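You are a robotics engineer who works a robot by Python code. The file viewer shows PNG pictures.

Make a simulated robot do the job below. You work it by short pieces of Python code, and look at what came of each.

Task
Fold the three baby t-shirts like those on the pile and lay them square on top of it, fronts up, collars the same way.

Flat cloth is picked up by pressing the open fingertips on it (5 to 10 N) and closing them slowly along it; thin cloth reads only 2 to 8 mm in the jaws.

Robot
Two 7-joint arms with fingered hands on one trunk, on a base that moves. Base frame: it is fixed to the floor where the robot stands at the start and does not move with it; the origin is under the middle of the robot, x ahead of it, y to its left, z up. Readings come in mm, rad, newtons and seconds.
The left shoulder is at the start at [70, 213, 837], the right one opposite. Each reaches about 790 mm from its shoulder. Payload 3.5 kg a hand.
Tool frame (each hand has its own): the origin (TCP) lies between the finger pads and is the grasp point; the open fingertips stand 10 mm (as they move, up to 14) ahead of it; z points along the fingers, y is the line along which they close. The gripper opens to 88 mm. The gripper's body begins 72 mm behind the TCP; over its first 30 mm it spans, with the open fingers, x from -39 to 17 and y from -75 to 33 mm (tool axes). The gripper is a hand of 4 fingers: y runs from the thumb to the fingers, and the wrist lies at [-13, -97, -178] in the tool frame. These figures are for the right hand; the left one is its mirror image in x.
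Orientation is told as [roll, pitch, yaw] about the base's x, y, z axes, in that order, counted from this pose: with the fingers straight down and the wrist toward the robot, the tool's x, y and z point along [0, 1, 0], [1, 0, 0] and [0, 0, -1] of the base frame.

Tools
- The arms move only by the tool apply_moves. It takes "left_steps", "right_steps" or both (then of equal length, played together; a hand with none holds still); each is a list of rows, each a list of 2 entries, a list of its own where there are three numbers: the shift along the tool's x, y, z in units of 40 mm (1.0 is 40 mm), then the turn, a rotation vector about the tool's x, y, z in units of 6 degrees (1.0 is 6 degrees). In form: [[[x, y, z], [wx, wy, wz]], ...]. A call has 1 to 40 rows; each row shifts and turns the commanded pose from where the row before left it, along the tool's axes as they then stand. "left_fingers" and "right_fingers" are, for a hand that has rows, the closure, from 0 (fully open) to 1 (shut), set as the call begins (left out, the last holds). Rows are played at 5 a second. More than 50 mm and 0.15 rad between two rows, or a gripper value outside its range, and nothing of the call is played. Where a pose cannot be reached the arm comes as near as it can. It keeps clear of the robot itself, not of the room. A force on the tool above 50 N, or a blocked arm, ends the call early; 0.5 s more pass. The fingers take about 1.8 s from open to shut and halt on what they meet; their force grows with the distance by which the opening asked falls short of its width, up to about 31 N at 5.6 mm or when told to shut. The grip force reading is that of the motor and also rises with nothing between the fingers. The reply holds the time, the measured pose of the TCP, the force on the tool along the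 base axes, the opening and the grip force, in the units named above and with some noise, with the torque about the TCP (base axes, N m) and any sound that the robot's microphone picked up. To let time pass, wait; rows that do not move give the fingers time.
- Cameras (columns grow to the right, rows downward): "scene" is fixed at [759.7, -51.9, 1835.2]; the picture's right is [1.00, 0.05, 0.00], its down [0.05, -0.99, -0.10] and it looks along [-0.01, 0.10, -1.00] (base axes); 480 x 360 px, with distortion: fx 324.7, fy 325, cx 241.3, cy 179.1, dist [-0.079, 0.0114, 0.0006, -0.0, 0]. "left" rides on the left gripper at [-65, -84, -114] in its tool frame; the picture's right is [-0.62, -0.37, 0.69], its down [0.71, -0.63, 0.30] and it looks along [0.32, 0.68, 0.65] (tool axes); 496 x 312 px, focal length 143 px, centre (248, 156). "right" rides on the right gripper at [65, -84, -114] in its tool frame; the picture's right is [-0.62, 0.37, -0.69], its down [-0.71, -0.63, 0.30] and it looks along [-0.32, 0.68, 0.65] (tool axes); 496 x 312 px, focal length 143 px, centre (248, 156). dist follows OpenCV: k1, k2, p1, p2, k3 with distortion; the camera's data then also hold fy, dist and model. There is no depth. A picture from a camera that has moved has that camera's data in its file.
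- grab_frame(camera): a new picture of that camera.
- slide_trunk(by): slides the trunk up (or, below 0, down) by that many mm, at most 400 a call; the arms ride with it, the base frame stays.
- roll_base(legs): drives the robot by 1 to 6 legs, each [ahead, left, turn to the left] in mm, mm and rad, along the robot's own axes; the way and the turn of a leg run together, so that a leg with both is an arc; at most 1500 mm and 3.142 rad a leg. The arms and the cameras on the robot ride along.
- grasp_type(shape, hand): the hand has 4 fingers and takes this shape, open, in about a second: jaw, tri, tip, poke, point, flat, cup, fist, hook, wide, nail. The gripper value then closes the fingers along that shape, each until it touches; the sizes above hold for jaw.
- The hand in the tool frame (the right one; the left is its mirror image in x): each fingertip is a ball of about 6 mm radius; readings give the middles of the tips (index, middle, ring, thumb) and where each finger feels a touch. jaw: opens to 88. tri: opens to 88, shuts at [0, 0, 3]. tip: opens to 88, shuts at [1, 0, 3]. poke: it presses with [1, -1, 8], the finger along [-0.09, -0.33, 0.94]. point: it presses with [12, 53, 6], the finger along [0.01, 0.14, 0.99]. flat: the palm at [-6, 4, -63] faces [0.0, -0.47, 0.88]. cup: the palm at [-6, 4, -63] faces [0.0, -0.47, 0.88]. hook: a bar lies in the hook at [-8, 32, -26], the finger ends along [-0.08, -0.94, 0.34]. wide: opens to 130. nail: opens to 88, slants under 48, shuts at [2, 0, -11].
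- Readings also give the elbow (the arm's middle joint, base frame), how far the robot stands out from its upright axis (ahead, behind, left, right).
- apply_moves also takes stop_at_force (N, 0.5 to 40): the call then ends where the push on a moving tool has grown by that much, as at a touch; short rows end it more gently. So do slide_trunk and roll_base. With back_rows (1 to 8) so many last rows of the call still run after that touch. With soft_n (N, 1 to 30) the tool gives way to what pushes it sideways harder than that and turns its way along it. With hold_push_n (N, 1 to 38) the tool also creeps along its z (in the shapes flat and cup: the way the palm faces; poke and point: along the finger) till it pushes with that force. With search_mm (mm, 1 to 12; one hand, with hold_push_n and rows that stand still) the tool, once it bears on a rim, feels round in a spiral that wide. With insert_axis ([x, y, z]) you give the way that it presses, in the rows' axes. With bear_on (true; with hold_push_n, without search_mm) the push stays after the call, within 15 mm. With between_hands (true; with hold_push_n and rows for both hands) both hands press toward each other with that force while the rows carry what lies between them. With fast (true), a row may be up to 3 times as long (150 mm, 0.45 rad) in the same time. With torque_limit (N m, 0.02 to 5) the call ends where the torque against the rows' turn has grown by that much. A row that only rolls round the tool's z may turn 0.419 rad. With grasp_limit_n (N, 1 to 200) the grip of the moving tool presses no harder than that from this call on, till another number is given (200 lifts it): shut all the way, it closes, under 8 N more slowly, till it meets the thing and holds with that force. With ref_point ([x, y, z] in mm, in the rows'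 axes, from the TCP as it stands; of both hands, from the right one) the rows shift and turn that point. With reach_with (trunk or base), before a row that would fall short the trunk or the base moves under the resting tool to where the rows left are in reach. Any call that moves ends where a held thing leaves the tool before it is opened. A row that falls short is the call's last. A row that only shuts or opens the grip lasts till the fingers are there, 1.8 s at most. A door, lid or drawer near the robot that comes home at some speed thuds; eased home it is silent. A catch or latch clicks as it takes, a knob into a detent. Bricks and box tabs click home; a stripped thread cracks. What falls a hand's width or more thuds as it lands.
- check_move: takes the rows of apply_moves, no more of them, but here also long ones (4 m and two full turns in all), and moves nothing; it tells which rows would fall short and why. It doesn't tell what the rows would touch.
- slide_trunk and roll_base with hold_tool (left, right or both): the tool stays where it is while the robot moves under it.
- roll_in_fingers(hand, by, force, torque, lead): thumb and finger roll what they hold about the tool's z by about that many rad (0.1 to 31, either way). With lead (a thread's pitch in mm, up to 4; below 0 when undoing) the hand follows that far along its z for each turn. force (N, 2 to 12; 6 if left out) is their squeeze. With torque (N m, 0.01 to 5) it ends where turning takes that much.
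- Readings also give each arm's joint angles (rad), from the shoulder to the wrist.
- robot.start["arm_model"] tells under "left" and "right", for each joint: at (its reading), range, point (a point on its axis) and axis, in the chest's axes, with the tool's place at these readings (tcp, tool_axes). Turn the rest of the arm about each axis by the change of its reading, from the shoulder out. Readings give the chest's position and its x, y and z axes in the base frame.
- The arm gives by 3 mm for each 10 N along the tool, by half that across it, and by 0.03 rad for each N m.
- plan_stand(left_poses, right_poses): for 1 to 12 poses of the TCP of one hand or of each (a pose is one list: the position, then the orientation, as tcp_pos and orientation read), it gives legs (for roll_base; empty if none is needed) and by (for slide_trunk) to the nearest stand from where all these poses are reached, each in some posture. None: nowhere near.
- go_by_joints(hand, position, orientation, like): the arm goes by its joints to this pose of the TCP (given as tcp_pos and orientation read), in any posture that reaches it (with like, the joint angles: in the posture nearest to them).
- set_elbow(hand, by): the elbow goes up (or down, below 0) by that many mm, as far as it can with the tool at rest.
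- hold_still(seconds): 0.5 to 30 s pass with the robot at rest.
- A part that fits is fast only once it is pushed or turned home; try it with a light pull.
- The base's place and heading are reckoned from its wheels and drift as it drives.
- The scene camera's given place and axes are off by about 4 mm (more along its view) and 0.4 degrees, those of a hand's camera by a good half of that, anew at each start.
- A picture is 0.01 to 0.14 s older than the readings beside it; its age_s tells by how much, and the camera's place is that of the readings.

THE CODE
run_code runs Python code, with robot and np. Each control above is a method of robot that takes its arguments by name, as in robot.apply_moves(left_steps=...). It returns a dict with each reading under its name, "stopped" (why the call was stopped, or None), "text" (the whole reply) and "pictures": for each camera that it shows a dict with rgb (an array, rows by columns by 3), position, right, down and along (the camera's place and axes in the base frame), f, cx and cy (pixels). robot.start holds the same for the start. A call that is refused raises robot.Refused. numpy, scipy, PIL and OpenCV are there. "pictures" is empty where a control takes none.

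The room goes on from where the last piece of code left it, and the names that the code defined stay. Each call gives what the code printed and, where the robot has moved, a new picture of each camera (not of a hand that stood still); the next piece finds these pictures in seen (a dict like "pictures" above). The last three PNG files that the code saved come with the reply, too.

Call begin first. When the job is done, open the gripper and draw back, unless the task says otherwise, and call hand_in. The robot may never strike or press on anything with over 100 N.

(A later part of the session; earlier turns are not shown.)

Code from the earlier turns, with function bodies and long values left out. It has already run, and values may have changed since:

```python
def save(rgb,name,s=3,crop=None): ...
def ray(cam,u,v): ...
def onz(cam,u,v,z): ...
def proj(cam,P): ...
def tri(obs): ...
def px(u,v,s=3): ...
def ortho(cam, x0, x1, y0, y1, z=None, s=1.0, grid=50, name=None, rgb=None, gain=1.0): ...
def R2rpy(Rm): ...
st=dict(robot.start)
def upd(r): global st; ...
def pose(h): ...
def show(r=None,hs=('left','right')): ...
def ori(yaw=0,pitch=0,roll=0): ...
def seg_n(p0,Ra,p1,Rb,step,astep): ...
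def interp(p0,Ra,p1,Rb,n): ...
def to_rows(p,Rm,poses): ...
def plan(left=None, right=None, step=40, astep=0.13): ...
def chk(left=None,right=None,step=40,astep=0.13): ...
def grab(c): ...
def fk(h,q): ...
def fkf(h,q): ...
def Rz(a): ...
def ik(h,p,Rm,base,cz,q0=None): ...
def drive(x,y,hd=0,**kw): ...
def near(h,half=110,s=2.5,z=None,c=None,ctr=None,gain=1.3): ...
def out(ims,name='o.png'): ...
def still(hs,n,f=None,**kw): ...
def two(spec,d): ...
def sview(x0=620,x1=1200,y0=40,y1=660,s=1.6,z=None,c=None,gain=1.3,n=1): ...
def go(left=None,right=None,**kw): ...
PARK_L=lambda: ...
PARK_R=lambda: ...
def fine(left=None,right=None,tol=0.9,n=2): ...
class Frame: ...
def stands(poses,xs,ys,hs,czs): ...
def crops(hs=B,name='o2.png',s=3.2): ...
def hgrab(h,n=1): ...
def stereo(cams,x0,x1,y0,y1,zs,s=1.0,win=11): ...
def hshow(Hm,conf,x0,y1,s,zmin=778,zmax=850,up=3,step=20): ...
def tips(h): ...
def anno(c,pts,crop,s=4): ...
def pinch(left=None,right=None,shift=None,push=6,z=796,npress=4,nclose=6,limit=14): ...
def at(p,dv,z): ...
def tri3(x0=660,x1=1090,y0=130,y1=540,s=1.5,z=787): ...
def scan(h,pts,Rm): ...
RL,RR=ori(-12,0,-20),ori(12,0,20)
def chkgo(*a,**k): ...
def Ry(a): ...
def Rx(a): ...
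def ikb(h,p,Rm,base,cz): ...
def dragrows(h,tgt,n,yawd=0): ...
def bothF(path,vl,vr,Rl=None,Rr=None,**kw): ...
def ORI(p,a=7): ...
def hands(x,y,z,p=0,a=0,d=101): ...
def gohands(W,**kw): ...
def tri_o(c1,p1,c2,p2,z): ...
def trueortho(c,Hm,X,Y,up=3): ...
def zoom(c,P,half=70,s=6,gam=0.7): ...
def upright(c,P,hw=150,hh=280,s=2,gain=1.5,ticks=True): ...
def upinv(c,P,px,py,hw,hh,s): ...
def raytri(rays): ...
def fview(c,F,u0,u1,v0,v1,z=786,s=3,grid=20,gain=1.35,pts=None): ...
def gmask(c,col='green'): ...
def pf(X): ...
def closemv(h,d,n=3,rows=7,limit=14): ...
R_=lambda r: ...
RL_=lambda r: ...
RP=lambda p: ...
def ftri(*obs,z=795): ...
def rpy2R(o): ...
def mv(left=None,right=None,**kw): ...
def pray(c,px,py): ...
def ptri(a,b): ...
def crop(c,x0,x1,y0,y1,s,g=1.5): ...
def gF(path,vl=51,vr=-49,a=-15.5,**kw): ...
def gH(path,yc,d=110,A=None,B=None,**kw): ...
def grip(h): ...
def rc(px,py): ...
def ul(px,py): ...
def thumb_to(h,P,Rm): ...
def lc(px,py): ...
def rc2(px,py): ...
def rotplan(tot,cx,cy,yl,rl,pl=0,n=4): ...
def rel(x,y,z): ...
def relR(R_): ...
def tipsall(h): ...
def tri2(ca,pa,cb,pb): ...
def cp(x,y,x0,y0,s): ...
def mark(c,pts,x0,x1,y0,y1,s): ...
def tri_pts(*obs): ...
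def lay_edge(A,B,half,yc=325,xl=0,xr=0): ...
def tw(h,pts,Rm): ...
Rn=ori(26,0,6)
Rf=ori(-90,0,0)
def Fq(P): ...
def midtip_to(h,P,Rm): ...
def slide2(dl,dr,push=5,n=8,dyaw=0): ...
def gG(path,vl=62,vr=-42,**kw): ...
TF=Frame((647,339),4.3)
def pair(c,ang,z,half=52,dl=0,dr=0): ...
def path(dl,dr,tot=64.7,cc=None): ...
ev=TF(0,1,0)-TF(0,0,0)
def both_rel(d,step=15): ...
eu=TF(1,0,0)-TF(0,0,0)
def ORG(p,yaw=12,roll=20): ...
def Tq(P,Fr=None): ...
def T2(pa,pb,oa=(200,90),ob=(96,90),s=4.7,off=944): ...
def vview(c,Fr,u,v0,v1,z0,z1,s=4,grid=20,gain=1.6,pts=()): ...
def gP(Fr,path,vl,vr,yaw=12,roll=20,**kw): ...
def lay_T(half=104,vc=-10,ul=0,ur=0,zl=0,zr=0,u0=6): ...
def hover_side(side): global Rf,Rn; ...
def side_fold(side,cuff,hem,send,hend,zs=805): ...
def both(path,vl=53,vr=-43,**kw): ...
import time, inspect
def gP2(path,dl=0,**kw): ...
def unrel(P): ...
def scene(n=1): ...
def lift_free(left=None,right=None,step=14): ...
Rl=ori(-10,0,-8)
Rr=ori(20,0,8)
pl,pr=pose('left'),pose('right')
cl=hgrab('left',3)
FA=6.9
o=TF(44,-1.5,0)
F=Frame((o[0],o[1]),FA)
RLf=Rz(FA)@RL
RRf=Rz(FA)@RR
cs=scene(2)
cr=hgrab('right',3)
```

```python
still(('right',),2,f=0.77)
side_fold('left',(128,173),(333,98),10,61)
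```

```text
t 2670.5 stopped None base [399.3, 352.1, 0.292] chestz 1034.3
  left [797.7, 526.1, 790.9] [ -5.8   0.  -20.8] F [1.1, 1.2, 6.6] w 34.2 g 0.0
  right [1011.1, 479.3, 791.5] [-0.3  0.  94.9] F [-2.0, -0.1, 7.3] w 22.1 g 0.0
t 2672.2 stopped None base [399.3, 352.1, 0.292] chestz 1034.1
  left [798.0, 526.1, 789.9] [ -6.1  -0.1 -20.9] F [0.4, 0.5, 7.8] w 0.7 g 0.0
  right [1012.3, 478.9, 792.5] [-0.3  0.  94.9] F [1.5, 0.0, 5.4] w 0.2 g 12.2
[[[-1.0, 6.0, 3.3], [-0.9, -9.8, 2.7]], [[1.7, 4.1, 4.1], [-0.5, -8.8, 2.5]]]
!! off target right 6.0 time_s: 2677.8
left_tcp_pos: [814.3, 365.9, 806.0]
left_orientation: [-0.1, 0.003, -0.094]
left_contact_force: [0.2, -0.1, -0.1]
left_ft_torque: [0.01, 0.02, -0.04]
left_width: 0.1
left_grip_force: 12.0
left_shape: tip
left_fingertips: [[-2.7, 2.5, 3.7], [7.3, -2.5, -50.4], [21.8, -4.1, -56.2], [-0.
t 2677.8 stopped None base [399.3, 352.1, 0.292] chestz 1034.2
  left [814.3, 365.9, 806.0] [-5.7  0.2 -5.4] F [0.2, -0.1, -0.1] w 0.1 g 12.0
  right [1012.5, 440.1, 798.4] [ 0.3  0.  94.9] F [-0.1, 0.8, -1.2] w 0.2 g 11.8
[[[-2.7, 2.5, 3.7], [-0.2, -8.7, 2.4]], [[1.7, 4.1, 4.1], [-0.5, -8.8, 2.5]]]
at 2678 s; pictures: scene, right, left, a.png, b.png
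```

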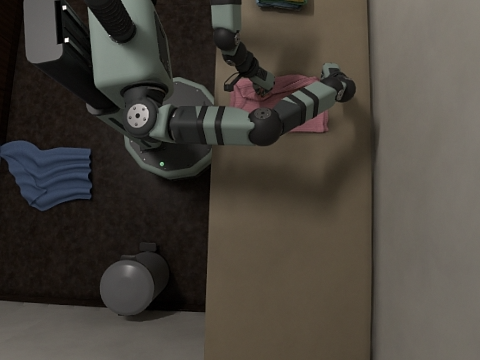

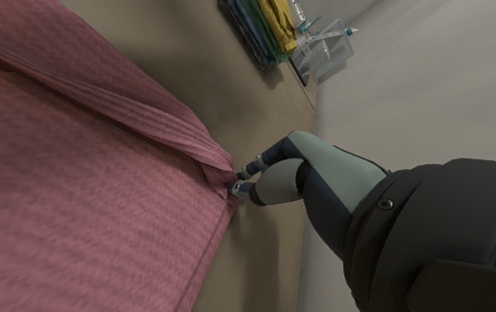

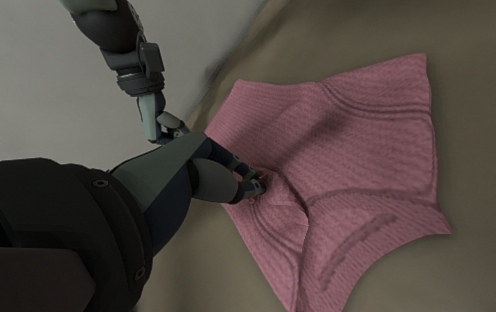

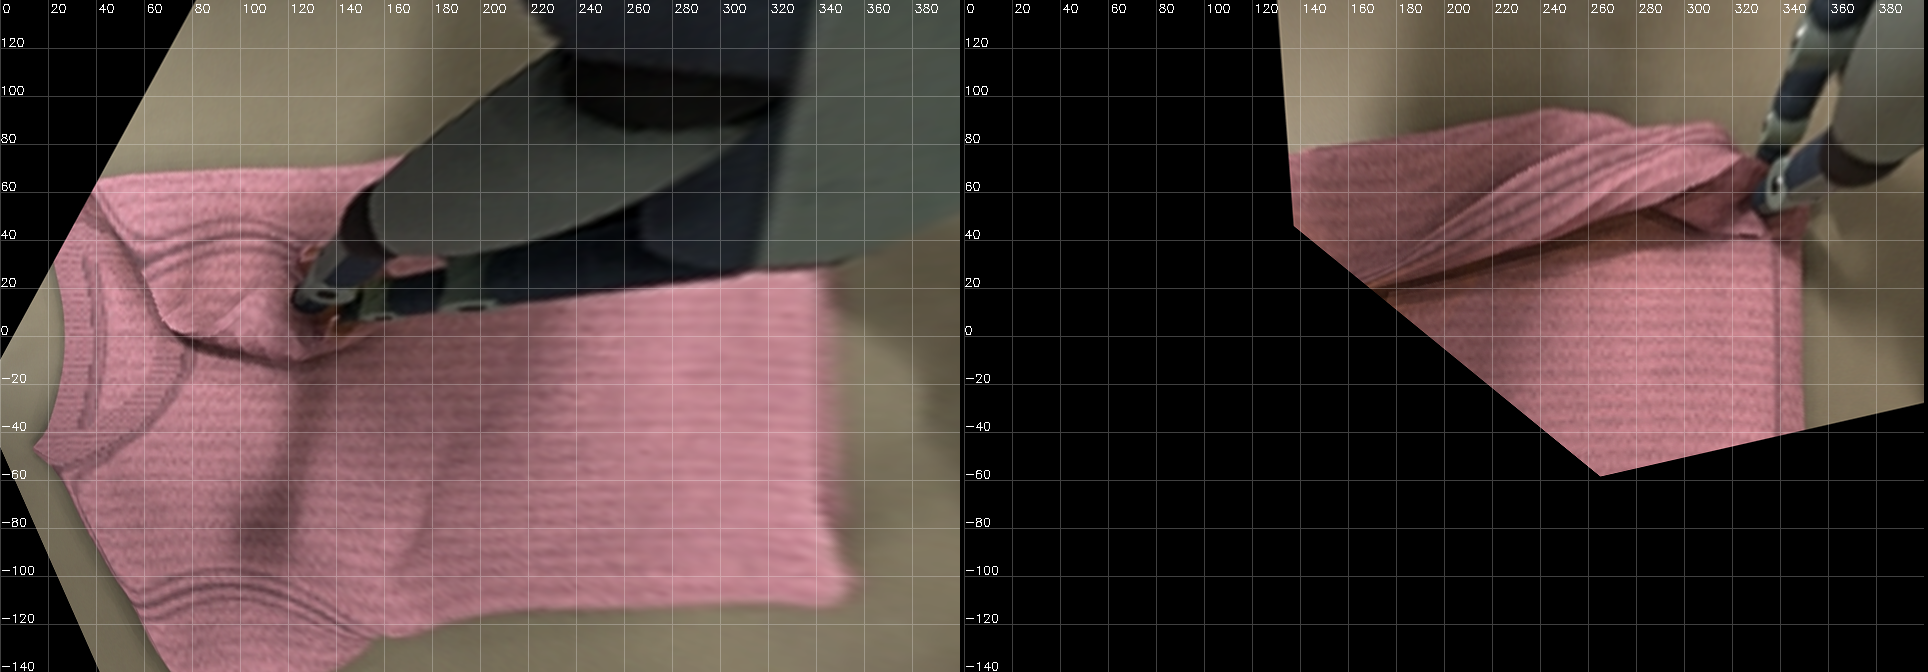

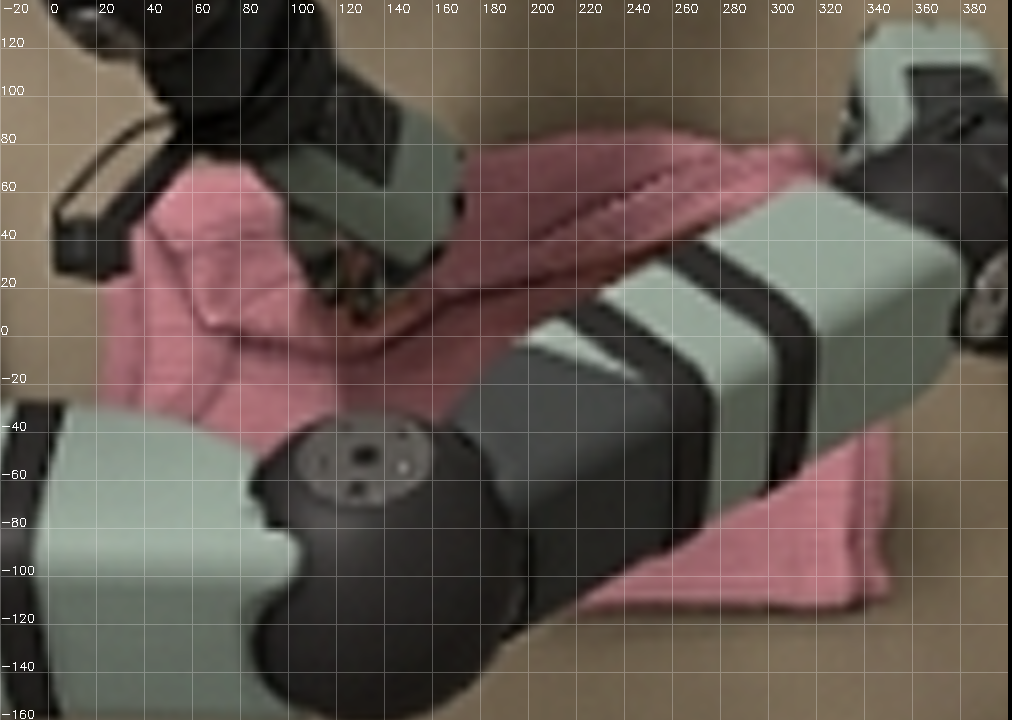

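```python
pl,pr=pose('left'),pose('right')
go(left=[(pl[0]+[0,0,2],pl[1])],right=[(pr[0]+[0,0,6],pr[1])],step=3,quiet=True)
still(('left','right'),5,f={'left':0.62,'right':0.68})
lift_free(left=[(pl[0]+[0,0,45],pl[1])],right=[(pr[0]+[0,0,45],pr[1])],step=10)
go(left=[(F(170,110,870),ori(FA-25,0,-10))],right=[(F(360,85,860),ori(FA+80,0,0))],step=25,quiet=True); show()
cl=hgrab('left',3); cr=hgrab('right',3)
out([fview(cl,F,0,400,-140,140,z=790,s=2.4),fview(cr,F,0,400,-140,140,z=790,s=2.4)],'a.png')
```

```text
t 2683.7 stopped None base [399.3, 352.1, 0.292] chestz 1034.6
  left [847.2, 472.0, 872.0] [-10.   -0.1 -17.9] F [-0.2, -0.1, -0.5] w 33.7 g 0.1
  right [1038.2, 469.4, 861.5] [-0.1  0.3 86.6] F [0.4, 0.2, -0.6] w 27.5 g 0.0
at 2684 s; pictures: scene, right, left, a.png
```

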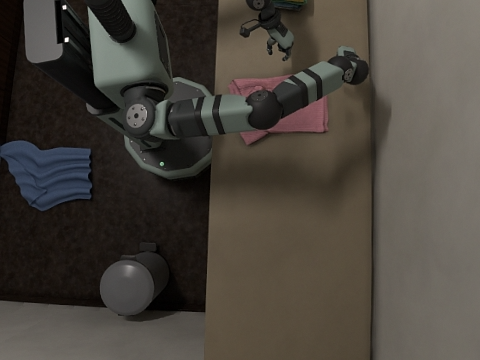

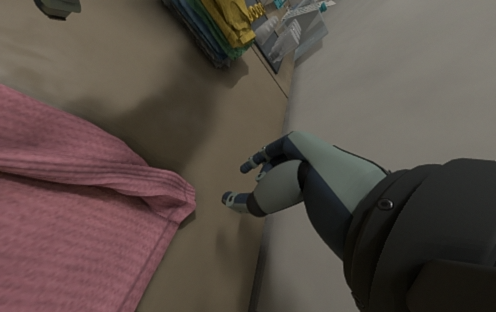

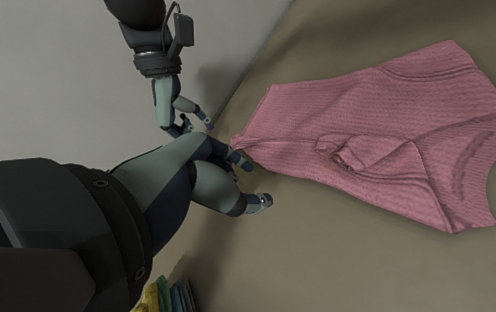

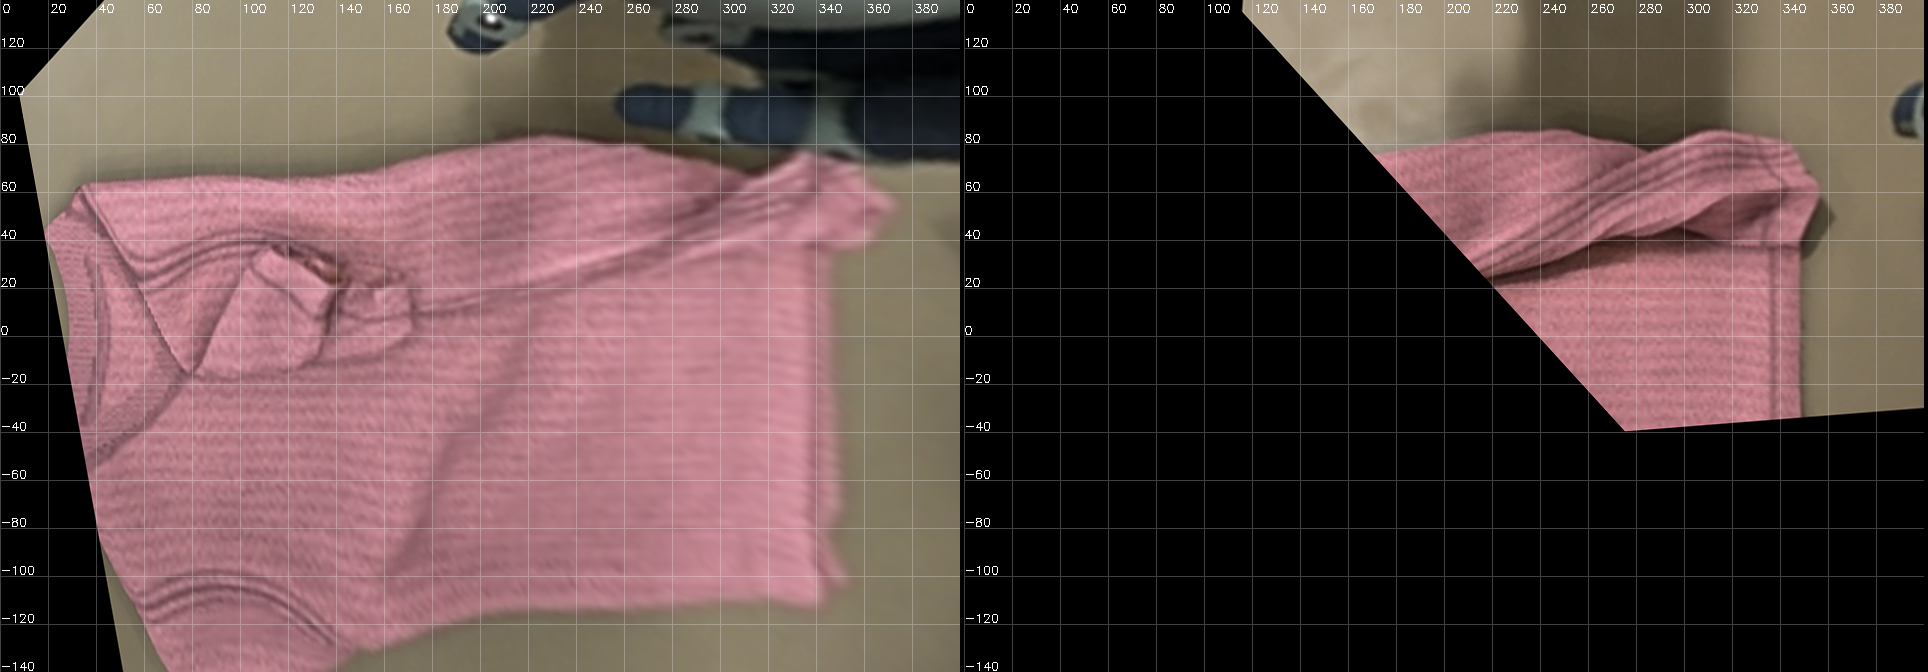

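```python
Ra=ori(FA-25,-20,-8); Rb=ori(FA+88,-18,0)
still(('left','right'),2,f=0.6)
go(left=tw('left',[F(128,62,830),F(128,58,801)],Ra),right=tw('right',[F(336,108,830),F(336,104,802)],Rb),step=15,quiet=True)
go(left=tw('left',[F(128,25,800),F(128,-10,801),F(126,-48,800)],Ra),right=tw('right',[F(336,72,802),F(336,42,802),F(336,8,800)],Rb),step=8,quiet=True); show()
pl,pr=pose('left'),pose('right')
lift_free(left=[(pl[0]+[0,0,40],pl[1])],right=[(pr[0]+[0,0,40],pr[1])],step=14)
go(left=[(F(170,110,870),ori(FA-25,0,-10))],right=[(F(360,85,860),ori(FA+80,0,0))],step=25,quiet=True); show()
cl=hgrab('left',3); cr=hgrab('right',3)
out([fview(cl,F,0,400,-140,140,z=790,s=2.4),fview(cr,F,0,400,-140,140,z=790,s=2.4)],'a.png'); print(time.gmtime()[3:6])
```

```text
t 2690.3 stopped None base [399.3, 352.1, 0.292] chestz 1041.0
  left [843.1, 300.4, 811.4] [ -8.1 -19.9 -18.2] F [0.7, 0.1, -0.1] w 34.9 g 0.1
  right [1021.5, 412.9, 809.0] [ -0.1 -18.1  94.8] F [-0.1, 0.3, 0.7] w 32.7 g 0.2
t 2694.4 stopped None base [399.3, 352.1, 0.292] chestz 1040.7
  left [845.9, 469.3, 872.6] [-10.1  -0.2 -18.1] F [0.9, 0.0, 0.2] w 34.9 g 0.1
  right [1037.9, 469.5, 858.8] [ 0.   0.2 86.7] F [-0.8, 0.2, 0.0] w 32.7 g 0.1
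(11, 38, 31)
at 2694 s; pictures: scene, right, a.png
```

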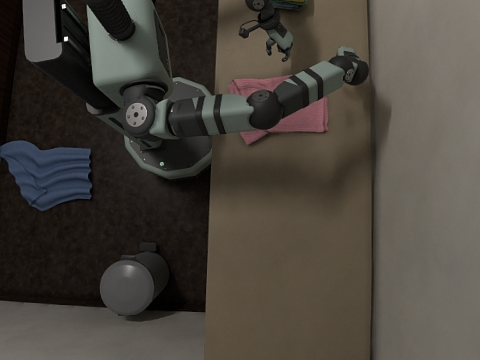

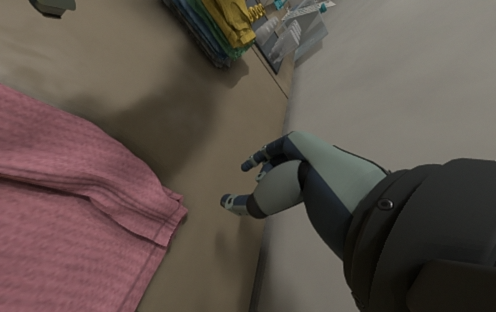

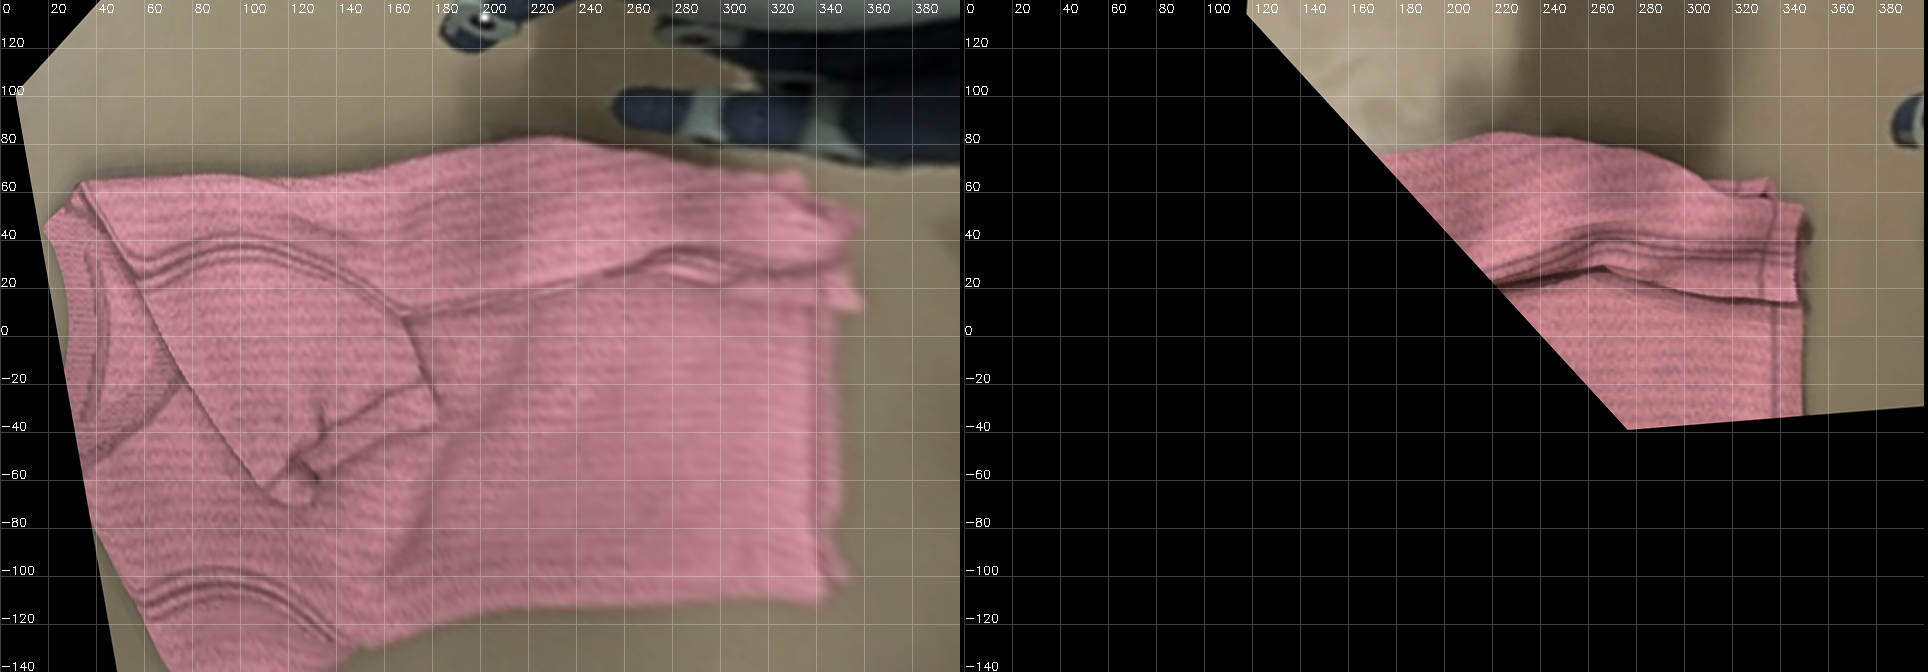

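```python
go(left=tw('left',[F(225,104,835),F(225,102,793)],Ra),right=[(F(385,40,875),ori(FA+70,0,0))]*2,step=18,quiet=True)
go(left=tw('left',[F(228,70,793),F(232,45,794),F(235,22,794)],Ra),step=6,quiet=True); show()
pl=pose('left')
lift_free(left=[(pl[0]+[0,0,40],pl[1])],step=14)
go(left=[(F(200,130,880),ori(FA-25,0,-10))],right=[(F(360,85,860),ori(FA+80,0,0))],step=25,quiet=True); show()
cl=hgrab('left',3); cr=hgrab('right',3)
out([fview(cl,F,0,400,-140,140,z=790,s=2.4),fview(cr,F,0,400,-140,140,z=790,s=2.4)],'a.png')
```

```text
t 2699.7 stopped None base [399.3, 352.1, 0.292] chestz 1041.3
  left [942.1, 384.0, 805.8] [ -7.8 -20.2 -18.3] F [0.3, 0.5, 1.0] w 34.9 g 0.0
  right [1069.8, 424.7, 874.8] [-0.1 -0.1 77.1] F [0.9, 0.0, 0.3] w 32.7 g 0.2
t 2702.6 stopped None base [399.3, 352.1, 0.292] chestz 1039.8
  left [873.8, 495.1, 879.9] [-10.4  -0.2 -18.2] F [-0.6, -1.0, -1.6] w 34.9 g 0.1
  right [1037.4, 469.2, 860.1] [ 0.2  0.1 86.8] F [0.0, -0.6, 0.2] w 32.7 g 0.1
at 2703 s; pictures: scene, left, a.png
```

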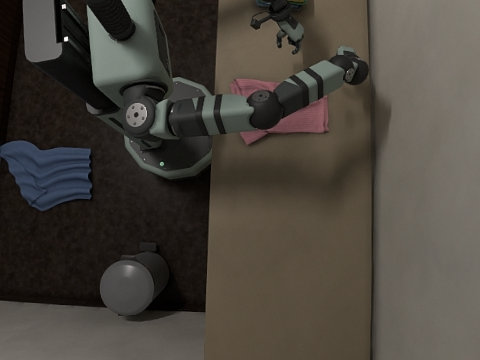

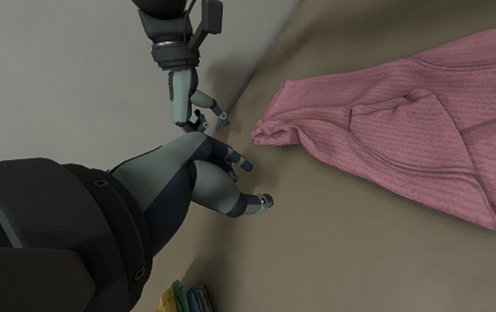

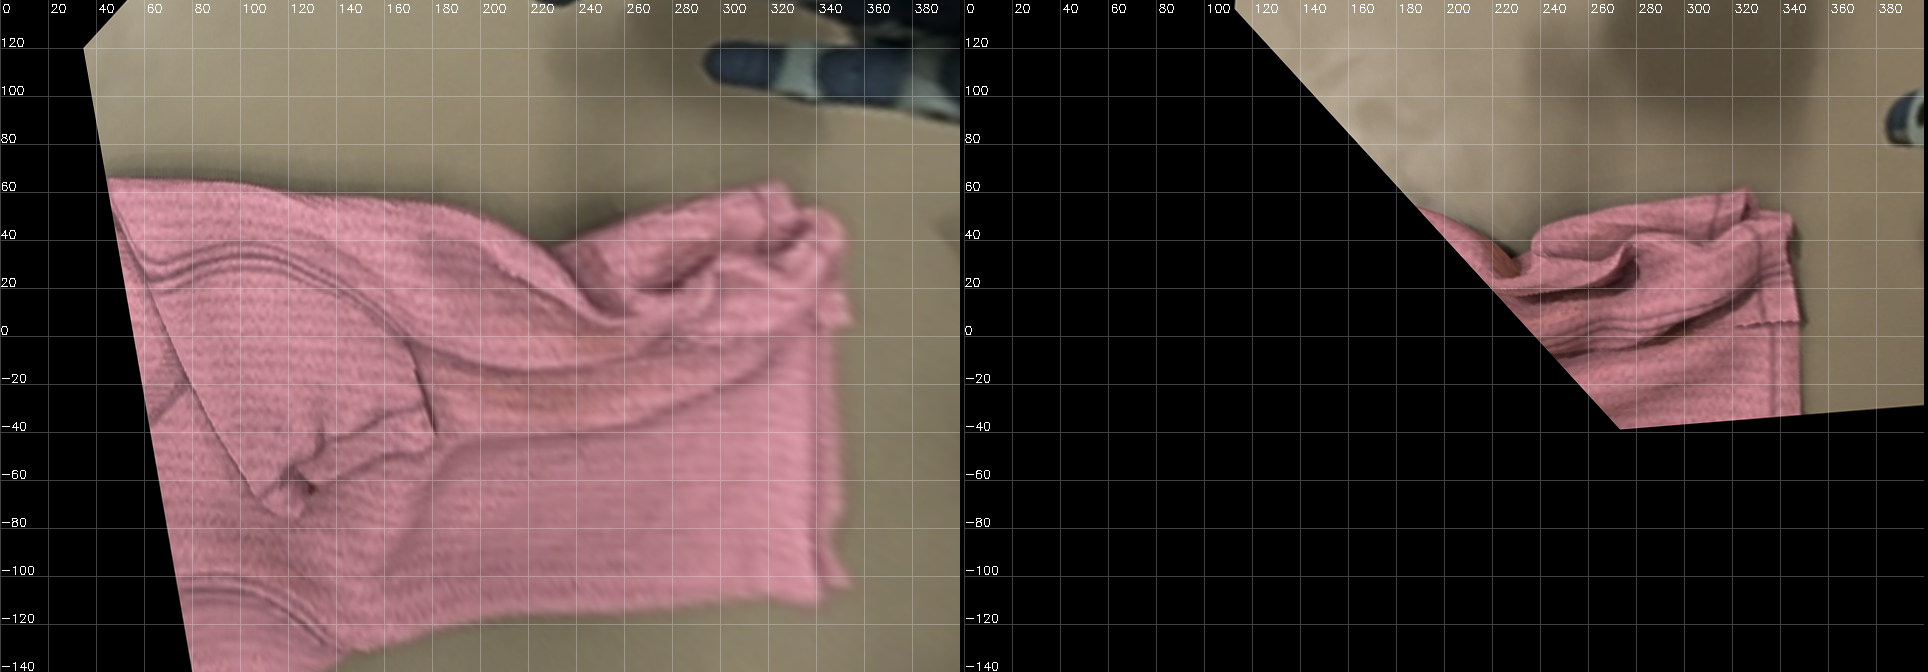

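```python
go(left=[(F(200,130,890),RLf),(F(232,22,850),RLf)],right=[(F(320,-40,890),ori(FA+40,0,10)),(F(235,-88,850),RRf)],step=25,quiet=True,lf=0.95,rf=0.95); still(('left','right'),2)
go(left=[(F(232,20,800),RLf)],right=[(F(235,-88,795),RRf)],step=12,quiet=True)
still(('left','right'),5,hold_push_n=4); show()
fv=F(0,1,0)-F(0,0,0); fu=F(1,0,0)-F(0,0,0)
slide2(fv*36,-fv*2,push=4,n=8)
print(Fq(pose('left')[0]),Fq(pose('right')[0]))
cl=hgrab('left',2); cr=hgrab('right',2)
out([fview(cl,F,0,400,-140,140,z=790,s=2.4),fview(cr,F,0,400,-140,140,z=790,s=2.4)],'a.png')
```

```text
t 2709.9 stopped None base [399.3, 352.1, 0.292] chestz 1041.4
  left [918.5, 385.6, 795.3] [-20.1   0.   -4.9] F [-0.2, -0.2, 1.7] w 5.4 g 9.0
  right [933.9, 282.5, 790.8] [20.   0.1 18.9] F [-0.7, -0.6, 3.4] w 5.4 g 0.2
t 2712.2 stopped None base [399.3, 352.1, 0.292] chestz 1041.4
  left [914.1, 416.6, 793.1] [-20.5  -0.2  -5.1] F [-0.1, -2.8, 7.5] w 1.3 g 0.1
  right [934.3, 281.6, 790.7] [20.1 -0.1 18.9] F [0.0, 0.9, 3.7] w 8.9 g 5.0
[230.6  48.4 793.1] [234.4 -88.  790.7]
at 2712 s; pictures: scene, right, left, a.png
```

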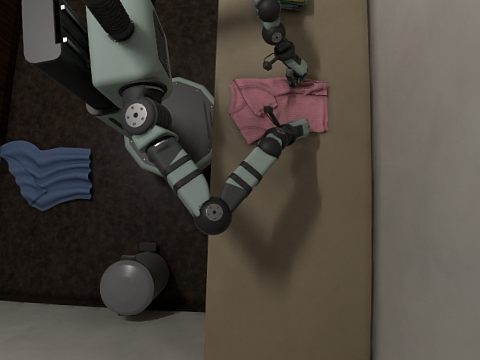

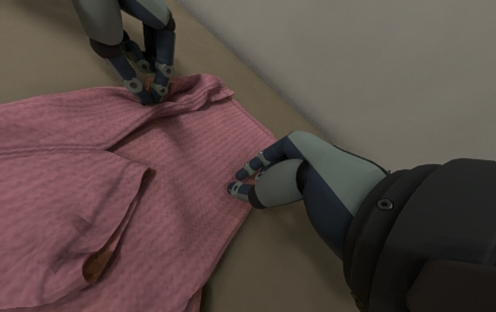

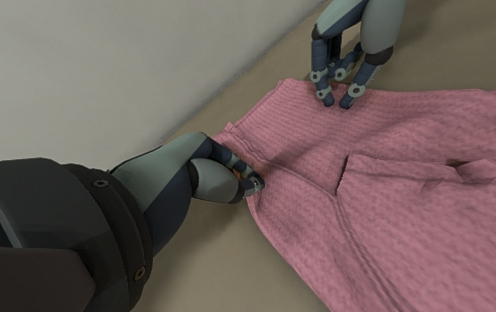

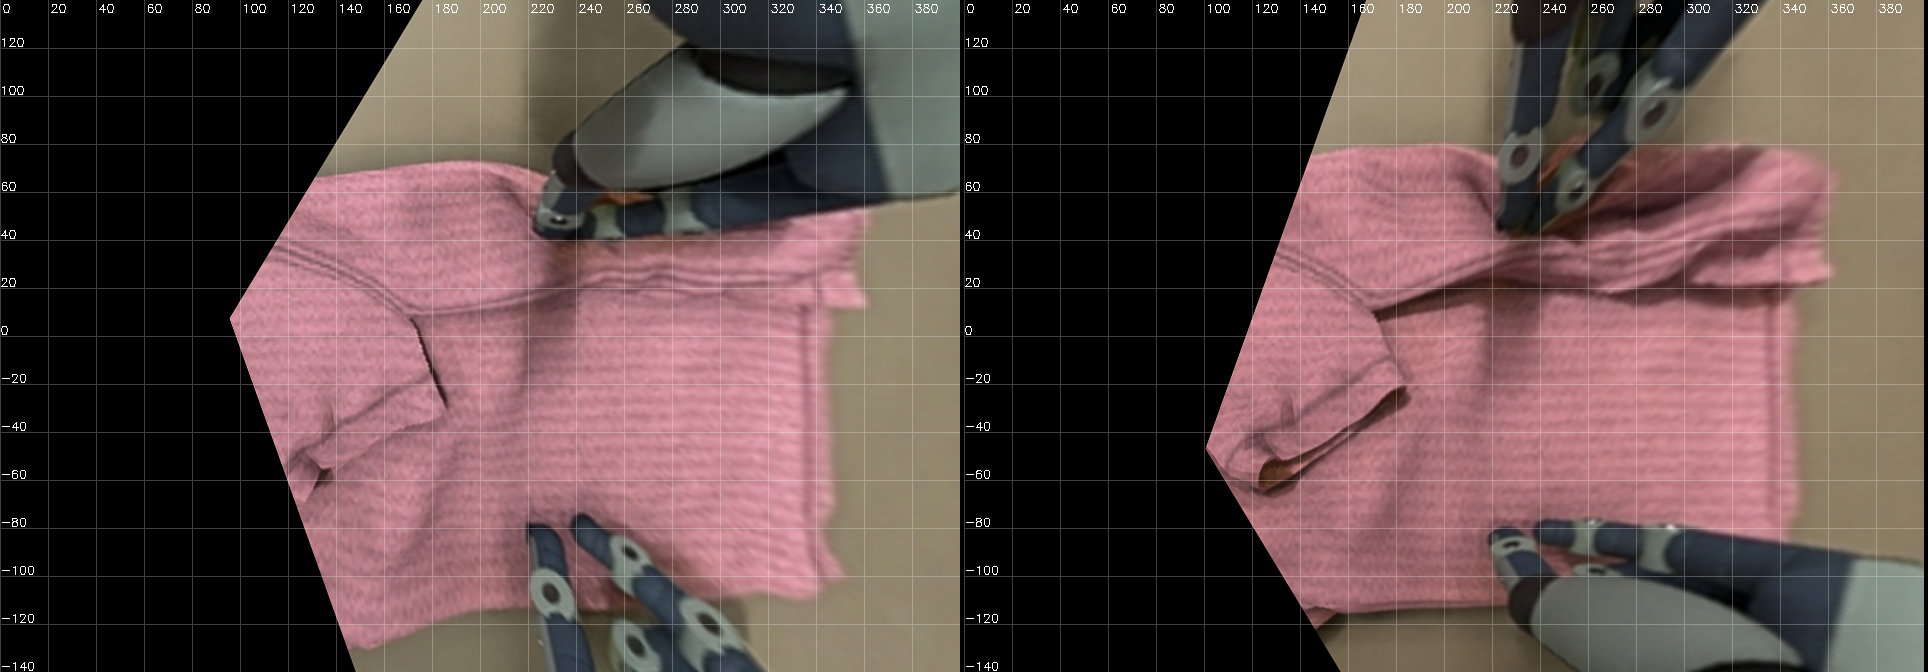

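```python
pl,pr=pose('left'),pose('right')
try: go(left=[(pl[0]+[0,0,6],pl[1])],right=[(pr[0]+[0,0,6],pr[1])],step=3,quiet=True,lf=0.8,rf=0.8)
except RuntimeError as e: print(e)
lift_free(left=[(pl[0]+[0,0,45],pl[1])],right=[(pr[0]+[0,0,45],pr[1])],step=12)
go(left=[(F(310,115,880),RLf)],right=[(F(310,-70,880),RRf)],step=25,quiet=True,lf=0.62,rf=0.62); show()
cl=hgrab('left',3); cr=hgrab('right',3)
out([fview(cl,F,120,400,-140,140,z=790,s=3),fview(cr,F,120,400,-140,140,z=790,s=3)],'a.png')
```

```text
!! off target left 6.1 time_s: 2713.1
left_tcp_pos: [914.2, 420.2, 794.2]
left_orientation: [-0.352, -0.002, -0.086]
left_contact_force: [-0.6, 0.3, 1.3]
left_ft_torque: [-0.02, -0.02, 0.01]
left_width: 19.0
left_grip_force: 0.0
left_shape: tip
left_fingertips: [[-0.4, 15.2, 3.5], [7.1, -3.0, -40.1], [20.2, -5.4, -46.9], 
t 2716.0 stopped None base [399.3, 352.1, 0.292] chestz 1041.3
  left [985.9, 492.9, 879.2] [-20.1   0.   -5. ] F [0.4, -0.3, -0.1] w 33.0 g 0.0
  right [1007.9, 308.8, 881.4] [20.   0.2 18.9] F [0.7, -0.1, -1.2] w 32.2 g 0.1
at 2716 s; pictures: scene, right, left, a.png
```

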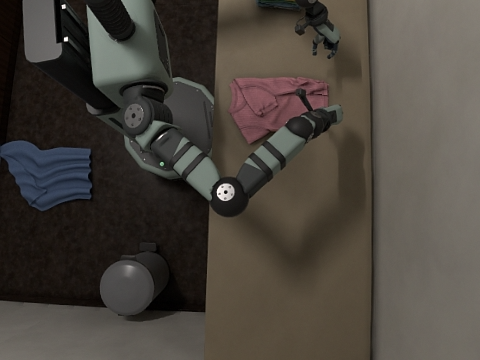

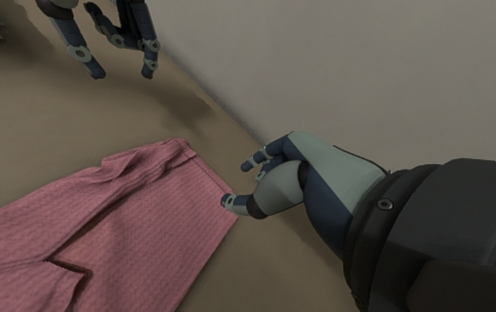

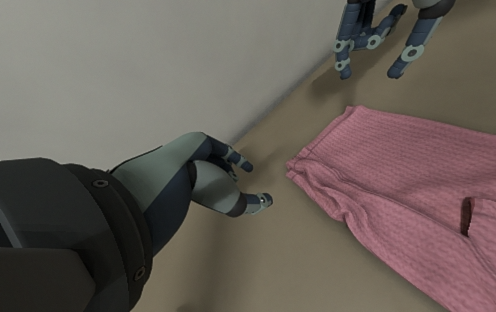

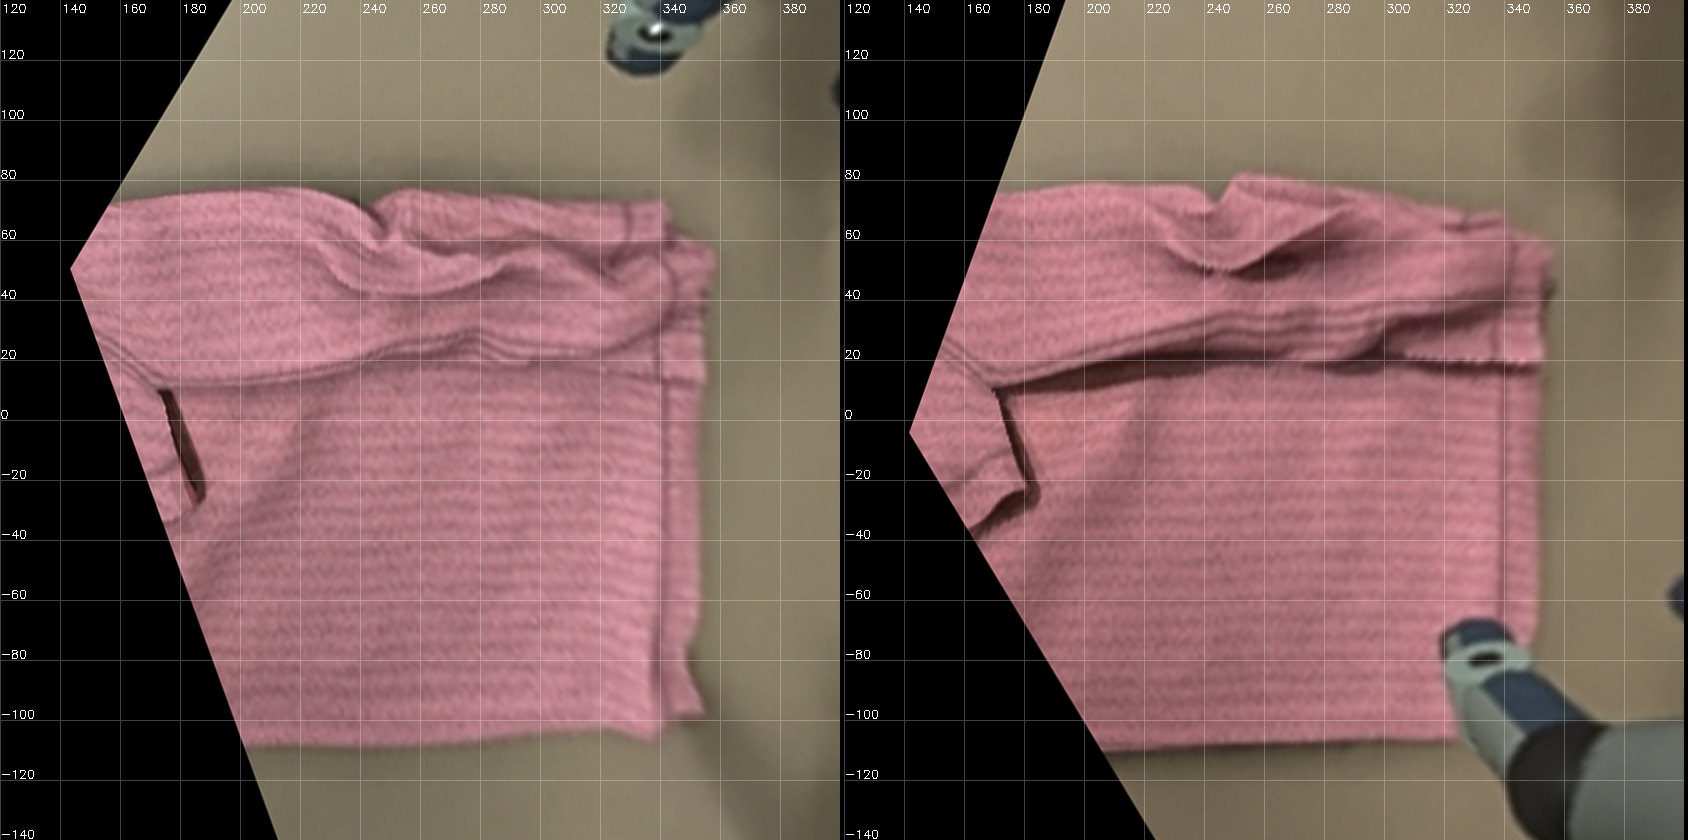

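```python
go(left=[(F(260,90,930),RLf)],right=[(F(200,-120,930),RRf)],step=30,quiet=True)
hover_side('right')
cs=scene(3); cl=hgrab('left',3)
out([fview(cs,F,-20,400,-200,120,z=786,s=2.2),crop(cl,190,380,100,260,5)],'b.png')
```

```text
base [403.4, 298.4, -0.073] None
t 2723.9 stopped None base [403.4, 298.4, -0.073] chestz 1040.9
  left [1043.7, 278.8, 839.7] [ -0.1  -0.2 -81.2] F [0.3, -0.3, 0.2] w 22.7 g 0.0
  right [837.4, 179.7, 839.2] [ 6.1  0.1 35. ] F [0.0, 0.3, -0.1] w 32.2 g 0.1
at 2724 s; pictures: scene, right, left, a.png, b.png
```

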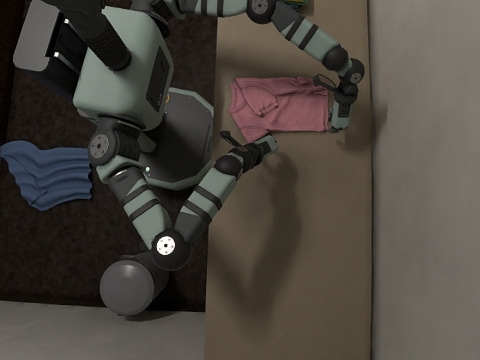

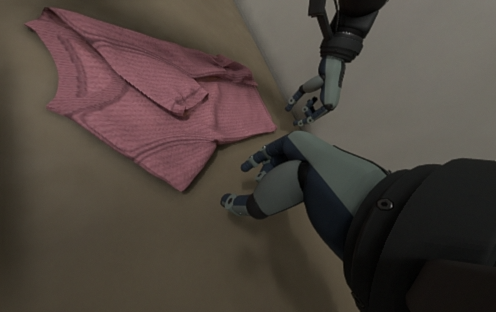

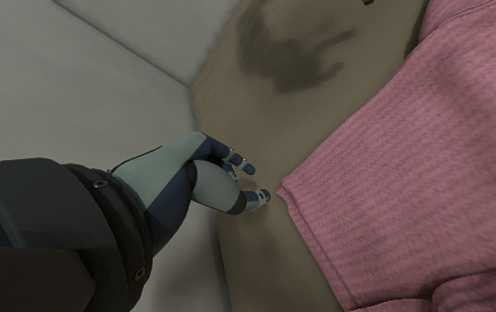

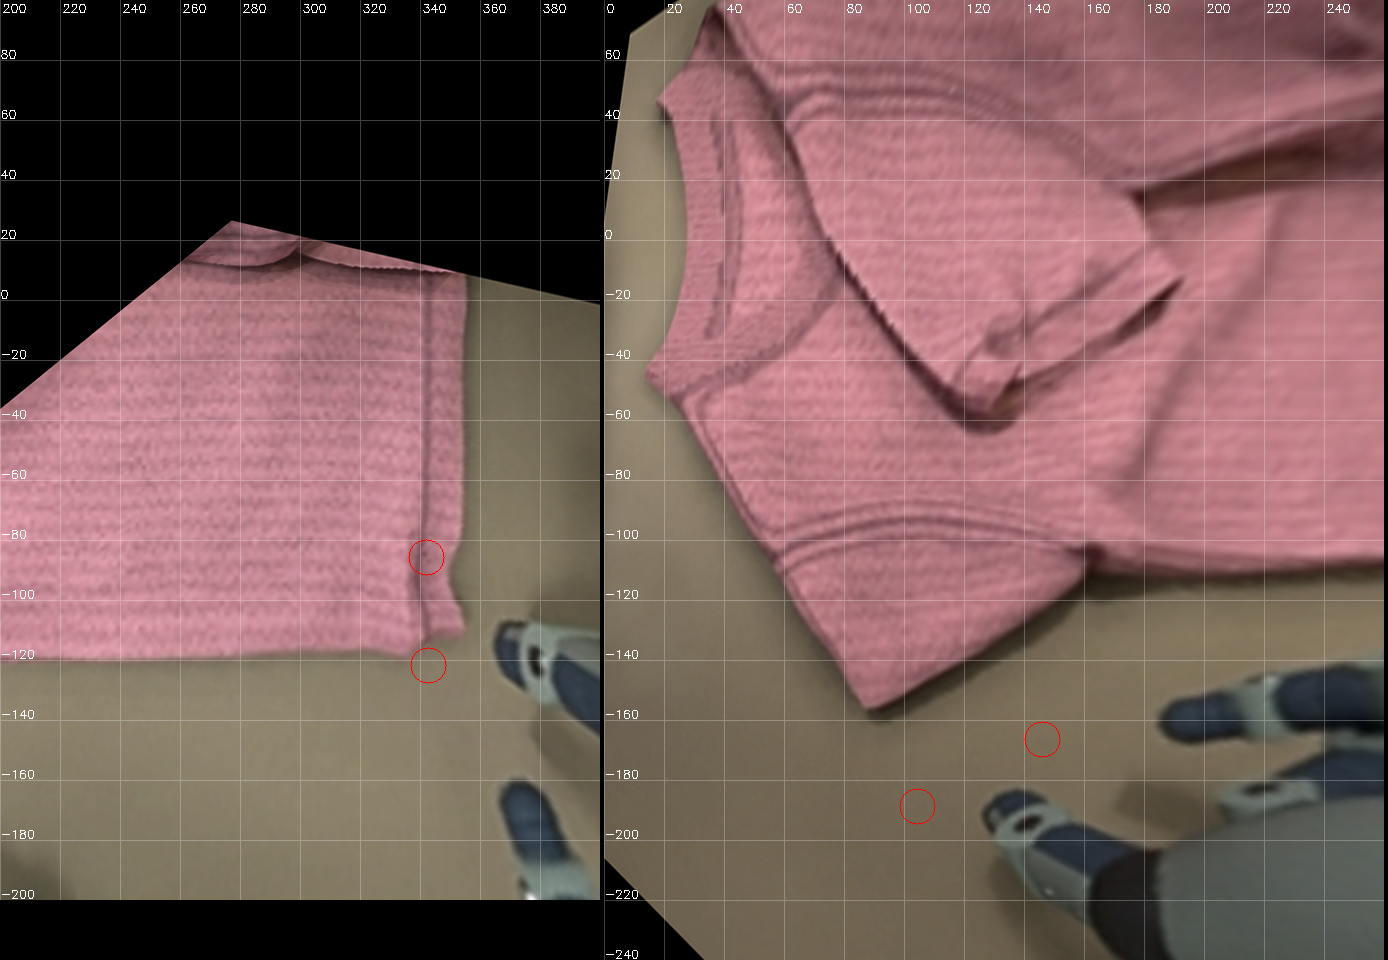

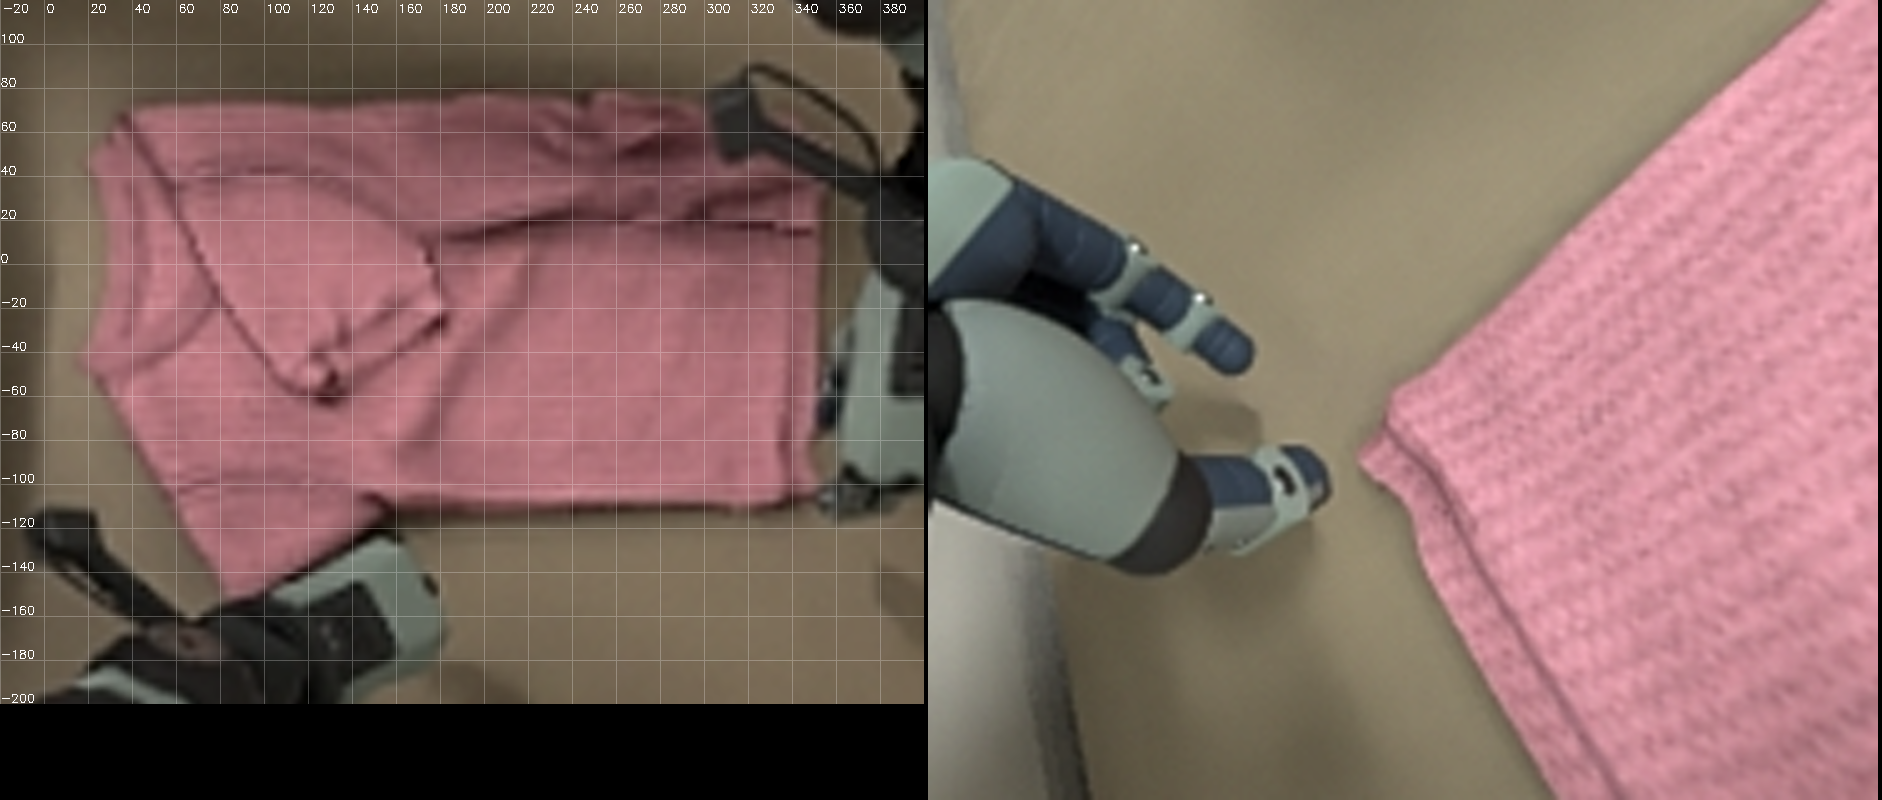

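```python
still(('left','right'),2,f={'left':0.75,'right':0.66})
go(left=[(F(341,-88,830),Rf)],right=[(F(104,-131,830),Rn)],step=20,quiet=True)
pinch(right=(F(104,-131,0),Rn),left=(F(341,-88,0),Rf),push=7,z=795,limit=12)
sl=[(-127,810,28,6),(-114,830,26,4),(-88,844,22,0),(-62,842,18,-6),(-44,826,14,-10),(-36,814,14,-10)]
hm=[(-87,800),(-85,806),(-80,815),(-72,815),(-66,810),(-63,806)]
go(right=[(F(103,v,z),ori(FA+y,0,r)) for v,z,y,r in sl],left=[(F(342,v,z),Rf) for v,z in hm],step=10,quiet=True)
show(); print([st[h+'_fingertips'][::3] for h in ('left','right')])
cl=hgrab('left',2); cr=hgrab('right',2); cs=scene(2)
out([fview(cr,F,0,400,-140,140,z=790,s=2.4),fview(cl,F,0,400,-140,140,z=788,s=2.4)],'a.png')
out([fview(cs,F,-20,400,-160,140,z=790,s=2.4)],'b.png')
```

```text
t 2728.8 stopped None base [403.4, 298.4, -0.073] chestz 1040.2
  left [1040.7, 293.6, 790.9] [  0.5  -0.2 -80.7] F [-1.3, 0.6, 6.8] w 24.7 g 3.3
  right [810.1, 225.2, 792.9] [ 5.8 -0.7 35. ] F [1.4, -1.7, 7.1] w 29.1 g 0.1
t 2730.5 stopped None base [403.4, 298.4, -0.073] chestz 1040.1
  left [1040.8, 293.1, 788.1] [  0.6  -0.3 -80.7] F [-0.6, 0.5, 8.2] w 9.3 g 12.2
  right [809.2, 223.8, 794.9] [ 5.9 -0.5 35. ] F [-0.5, 0.0, 8.3] w 0.2 g 2.8
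[[[-1.3, 6.2, 1.8], [0.5, -6.1, 0.9]], [[1.2, 7.7, 4.2], [-0.4, -7.5, 4.0]]]
t 2735.0 stopped None base [403.4, 298.4, -0.073] chestz 1039.6
  left [1038.1, 320.8, 803.4] [ -0.4   0.1 -81. ] F [-0.5, 0.9, 0.1] w 9.3 g 12.0
  right [797.1, 319.2, 809.3] [-10.2   0.3  21. ] F [0.1, 0.4, 1.0] w 0.2 g 12.2
[[[-1.3, 6.2, 1.8], [0.5, -6.1, 0.9]], [[1.4, 7.4, 4.4], [-0.8, -5.3, 3.6]]]
at 2735 s; pictures: scene, right, left, a.png, b.png
```

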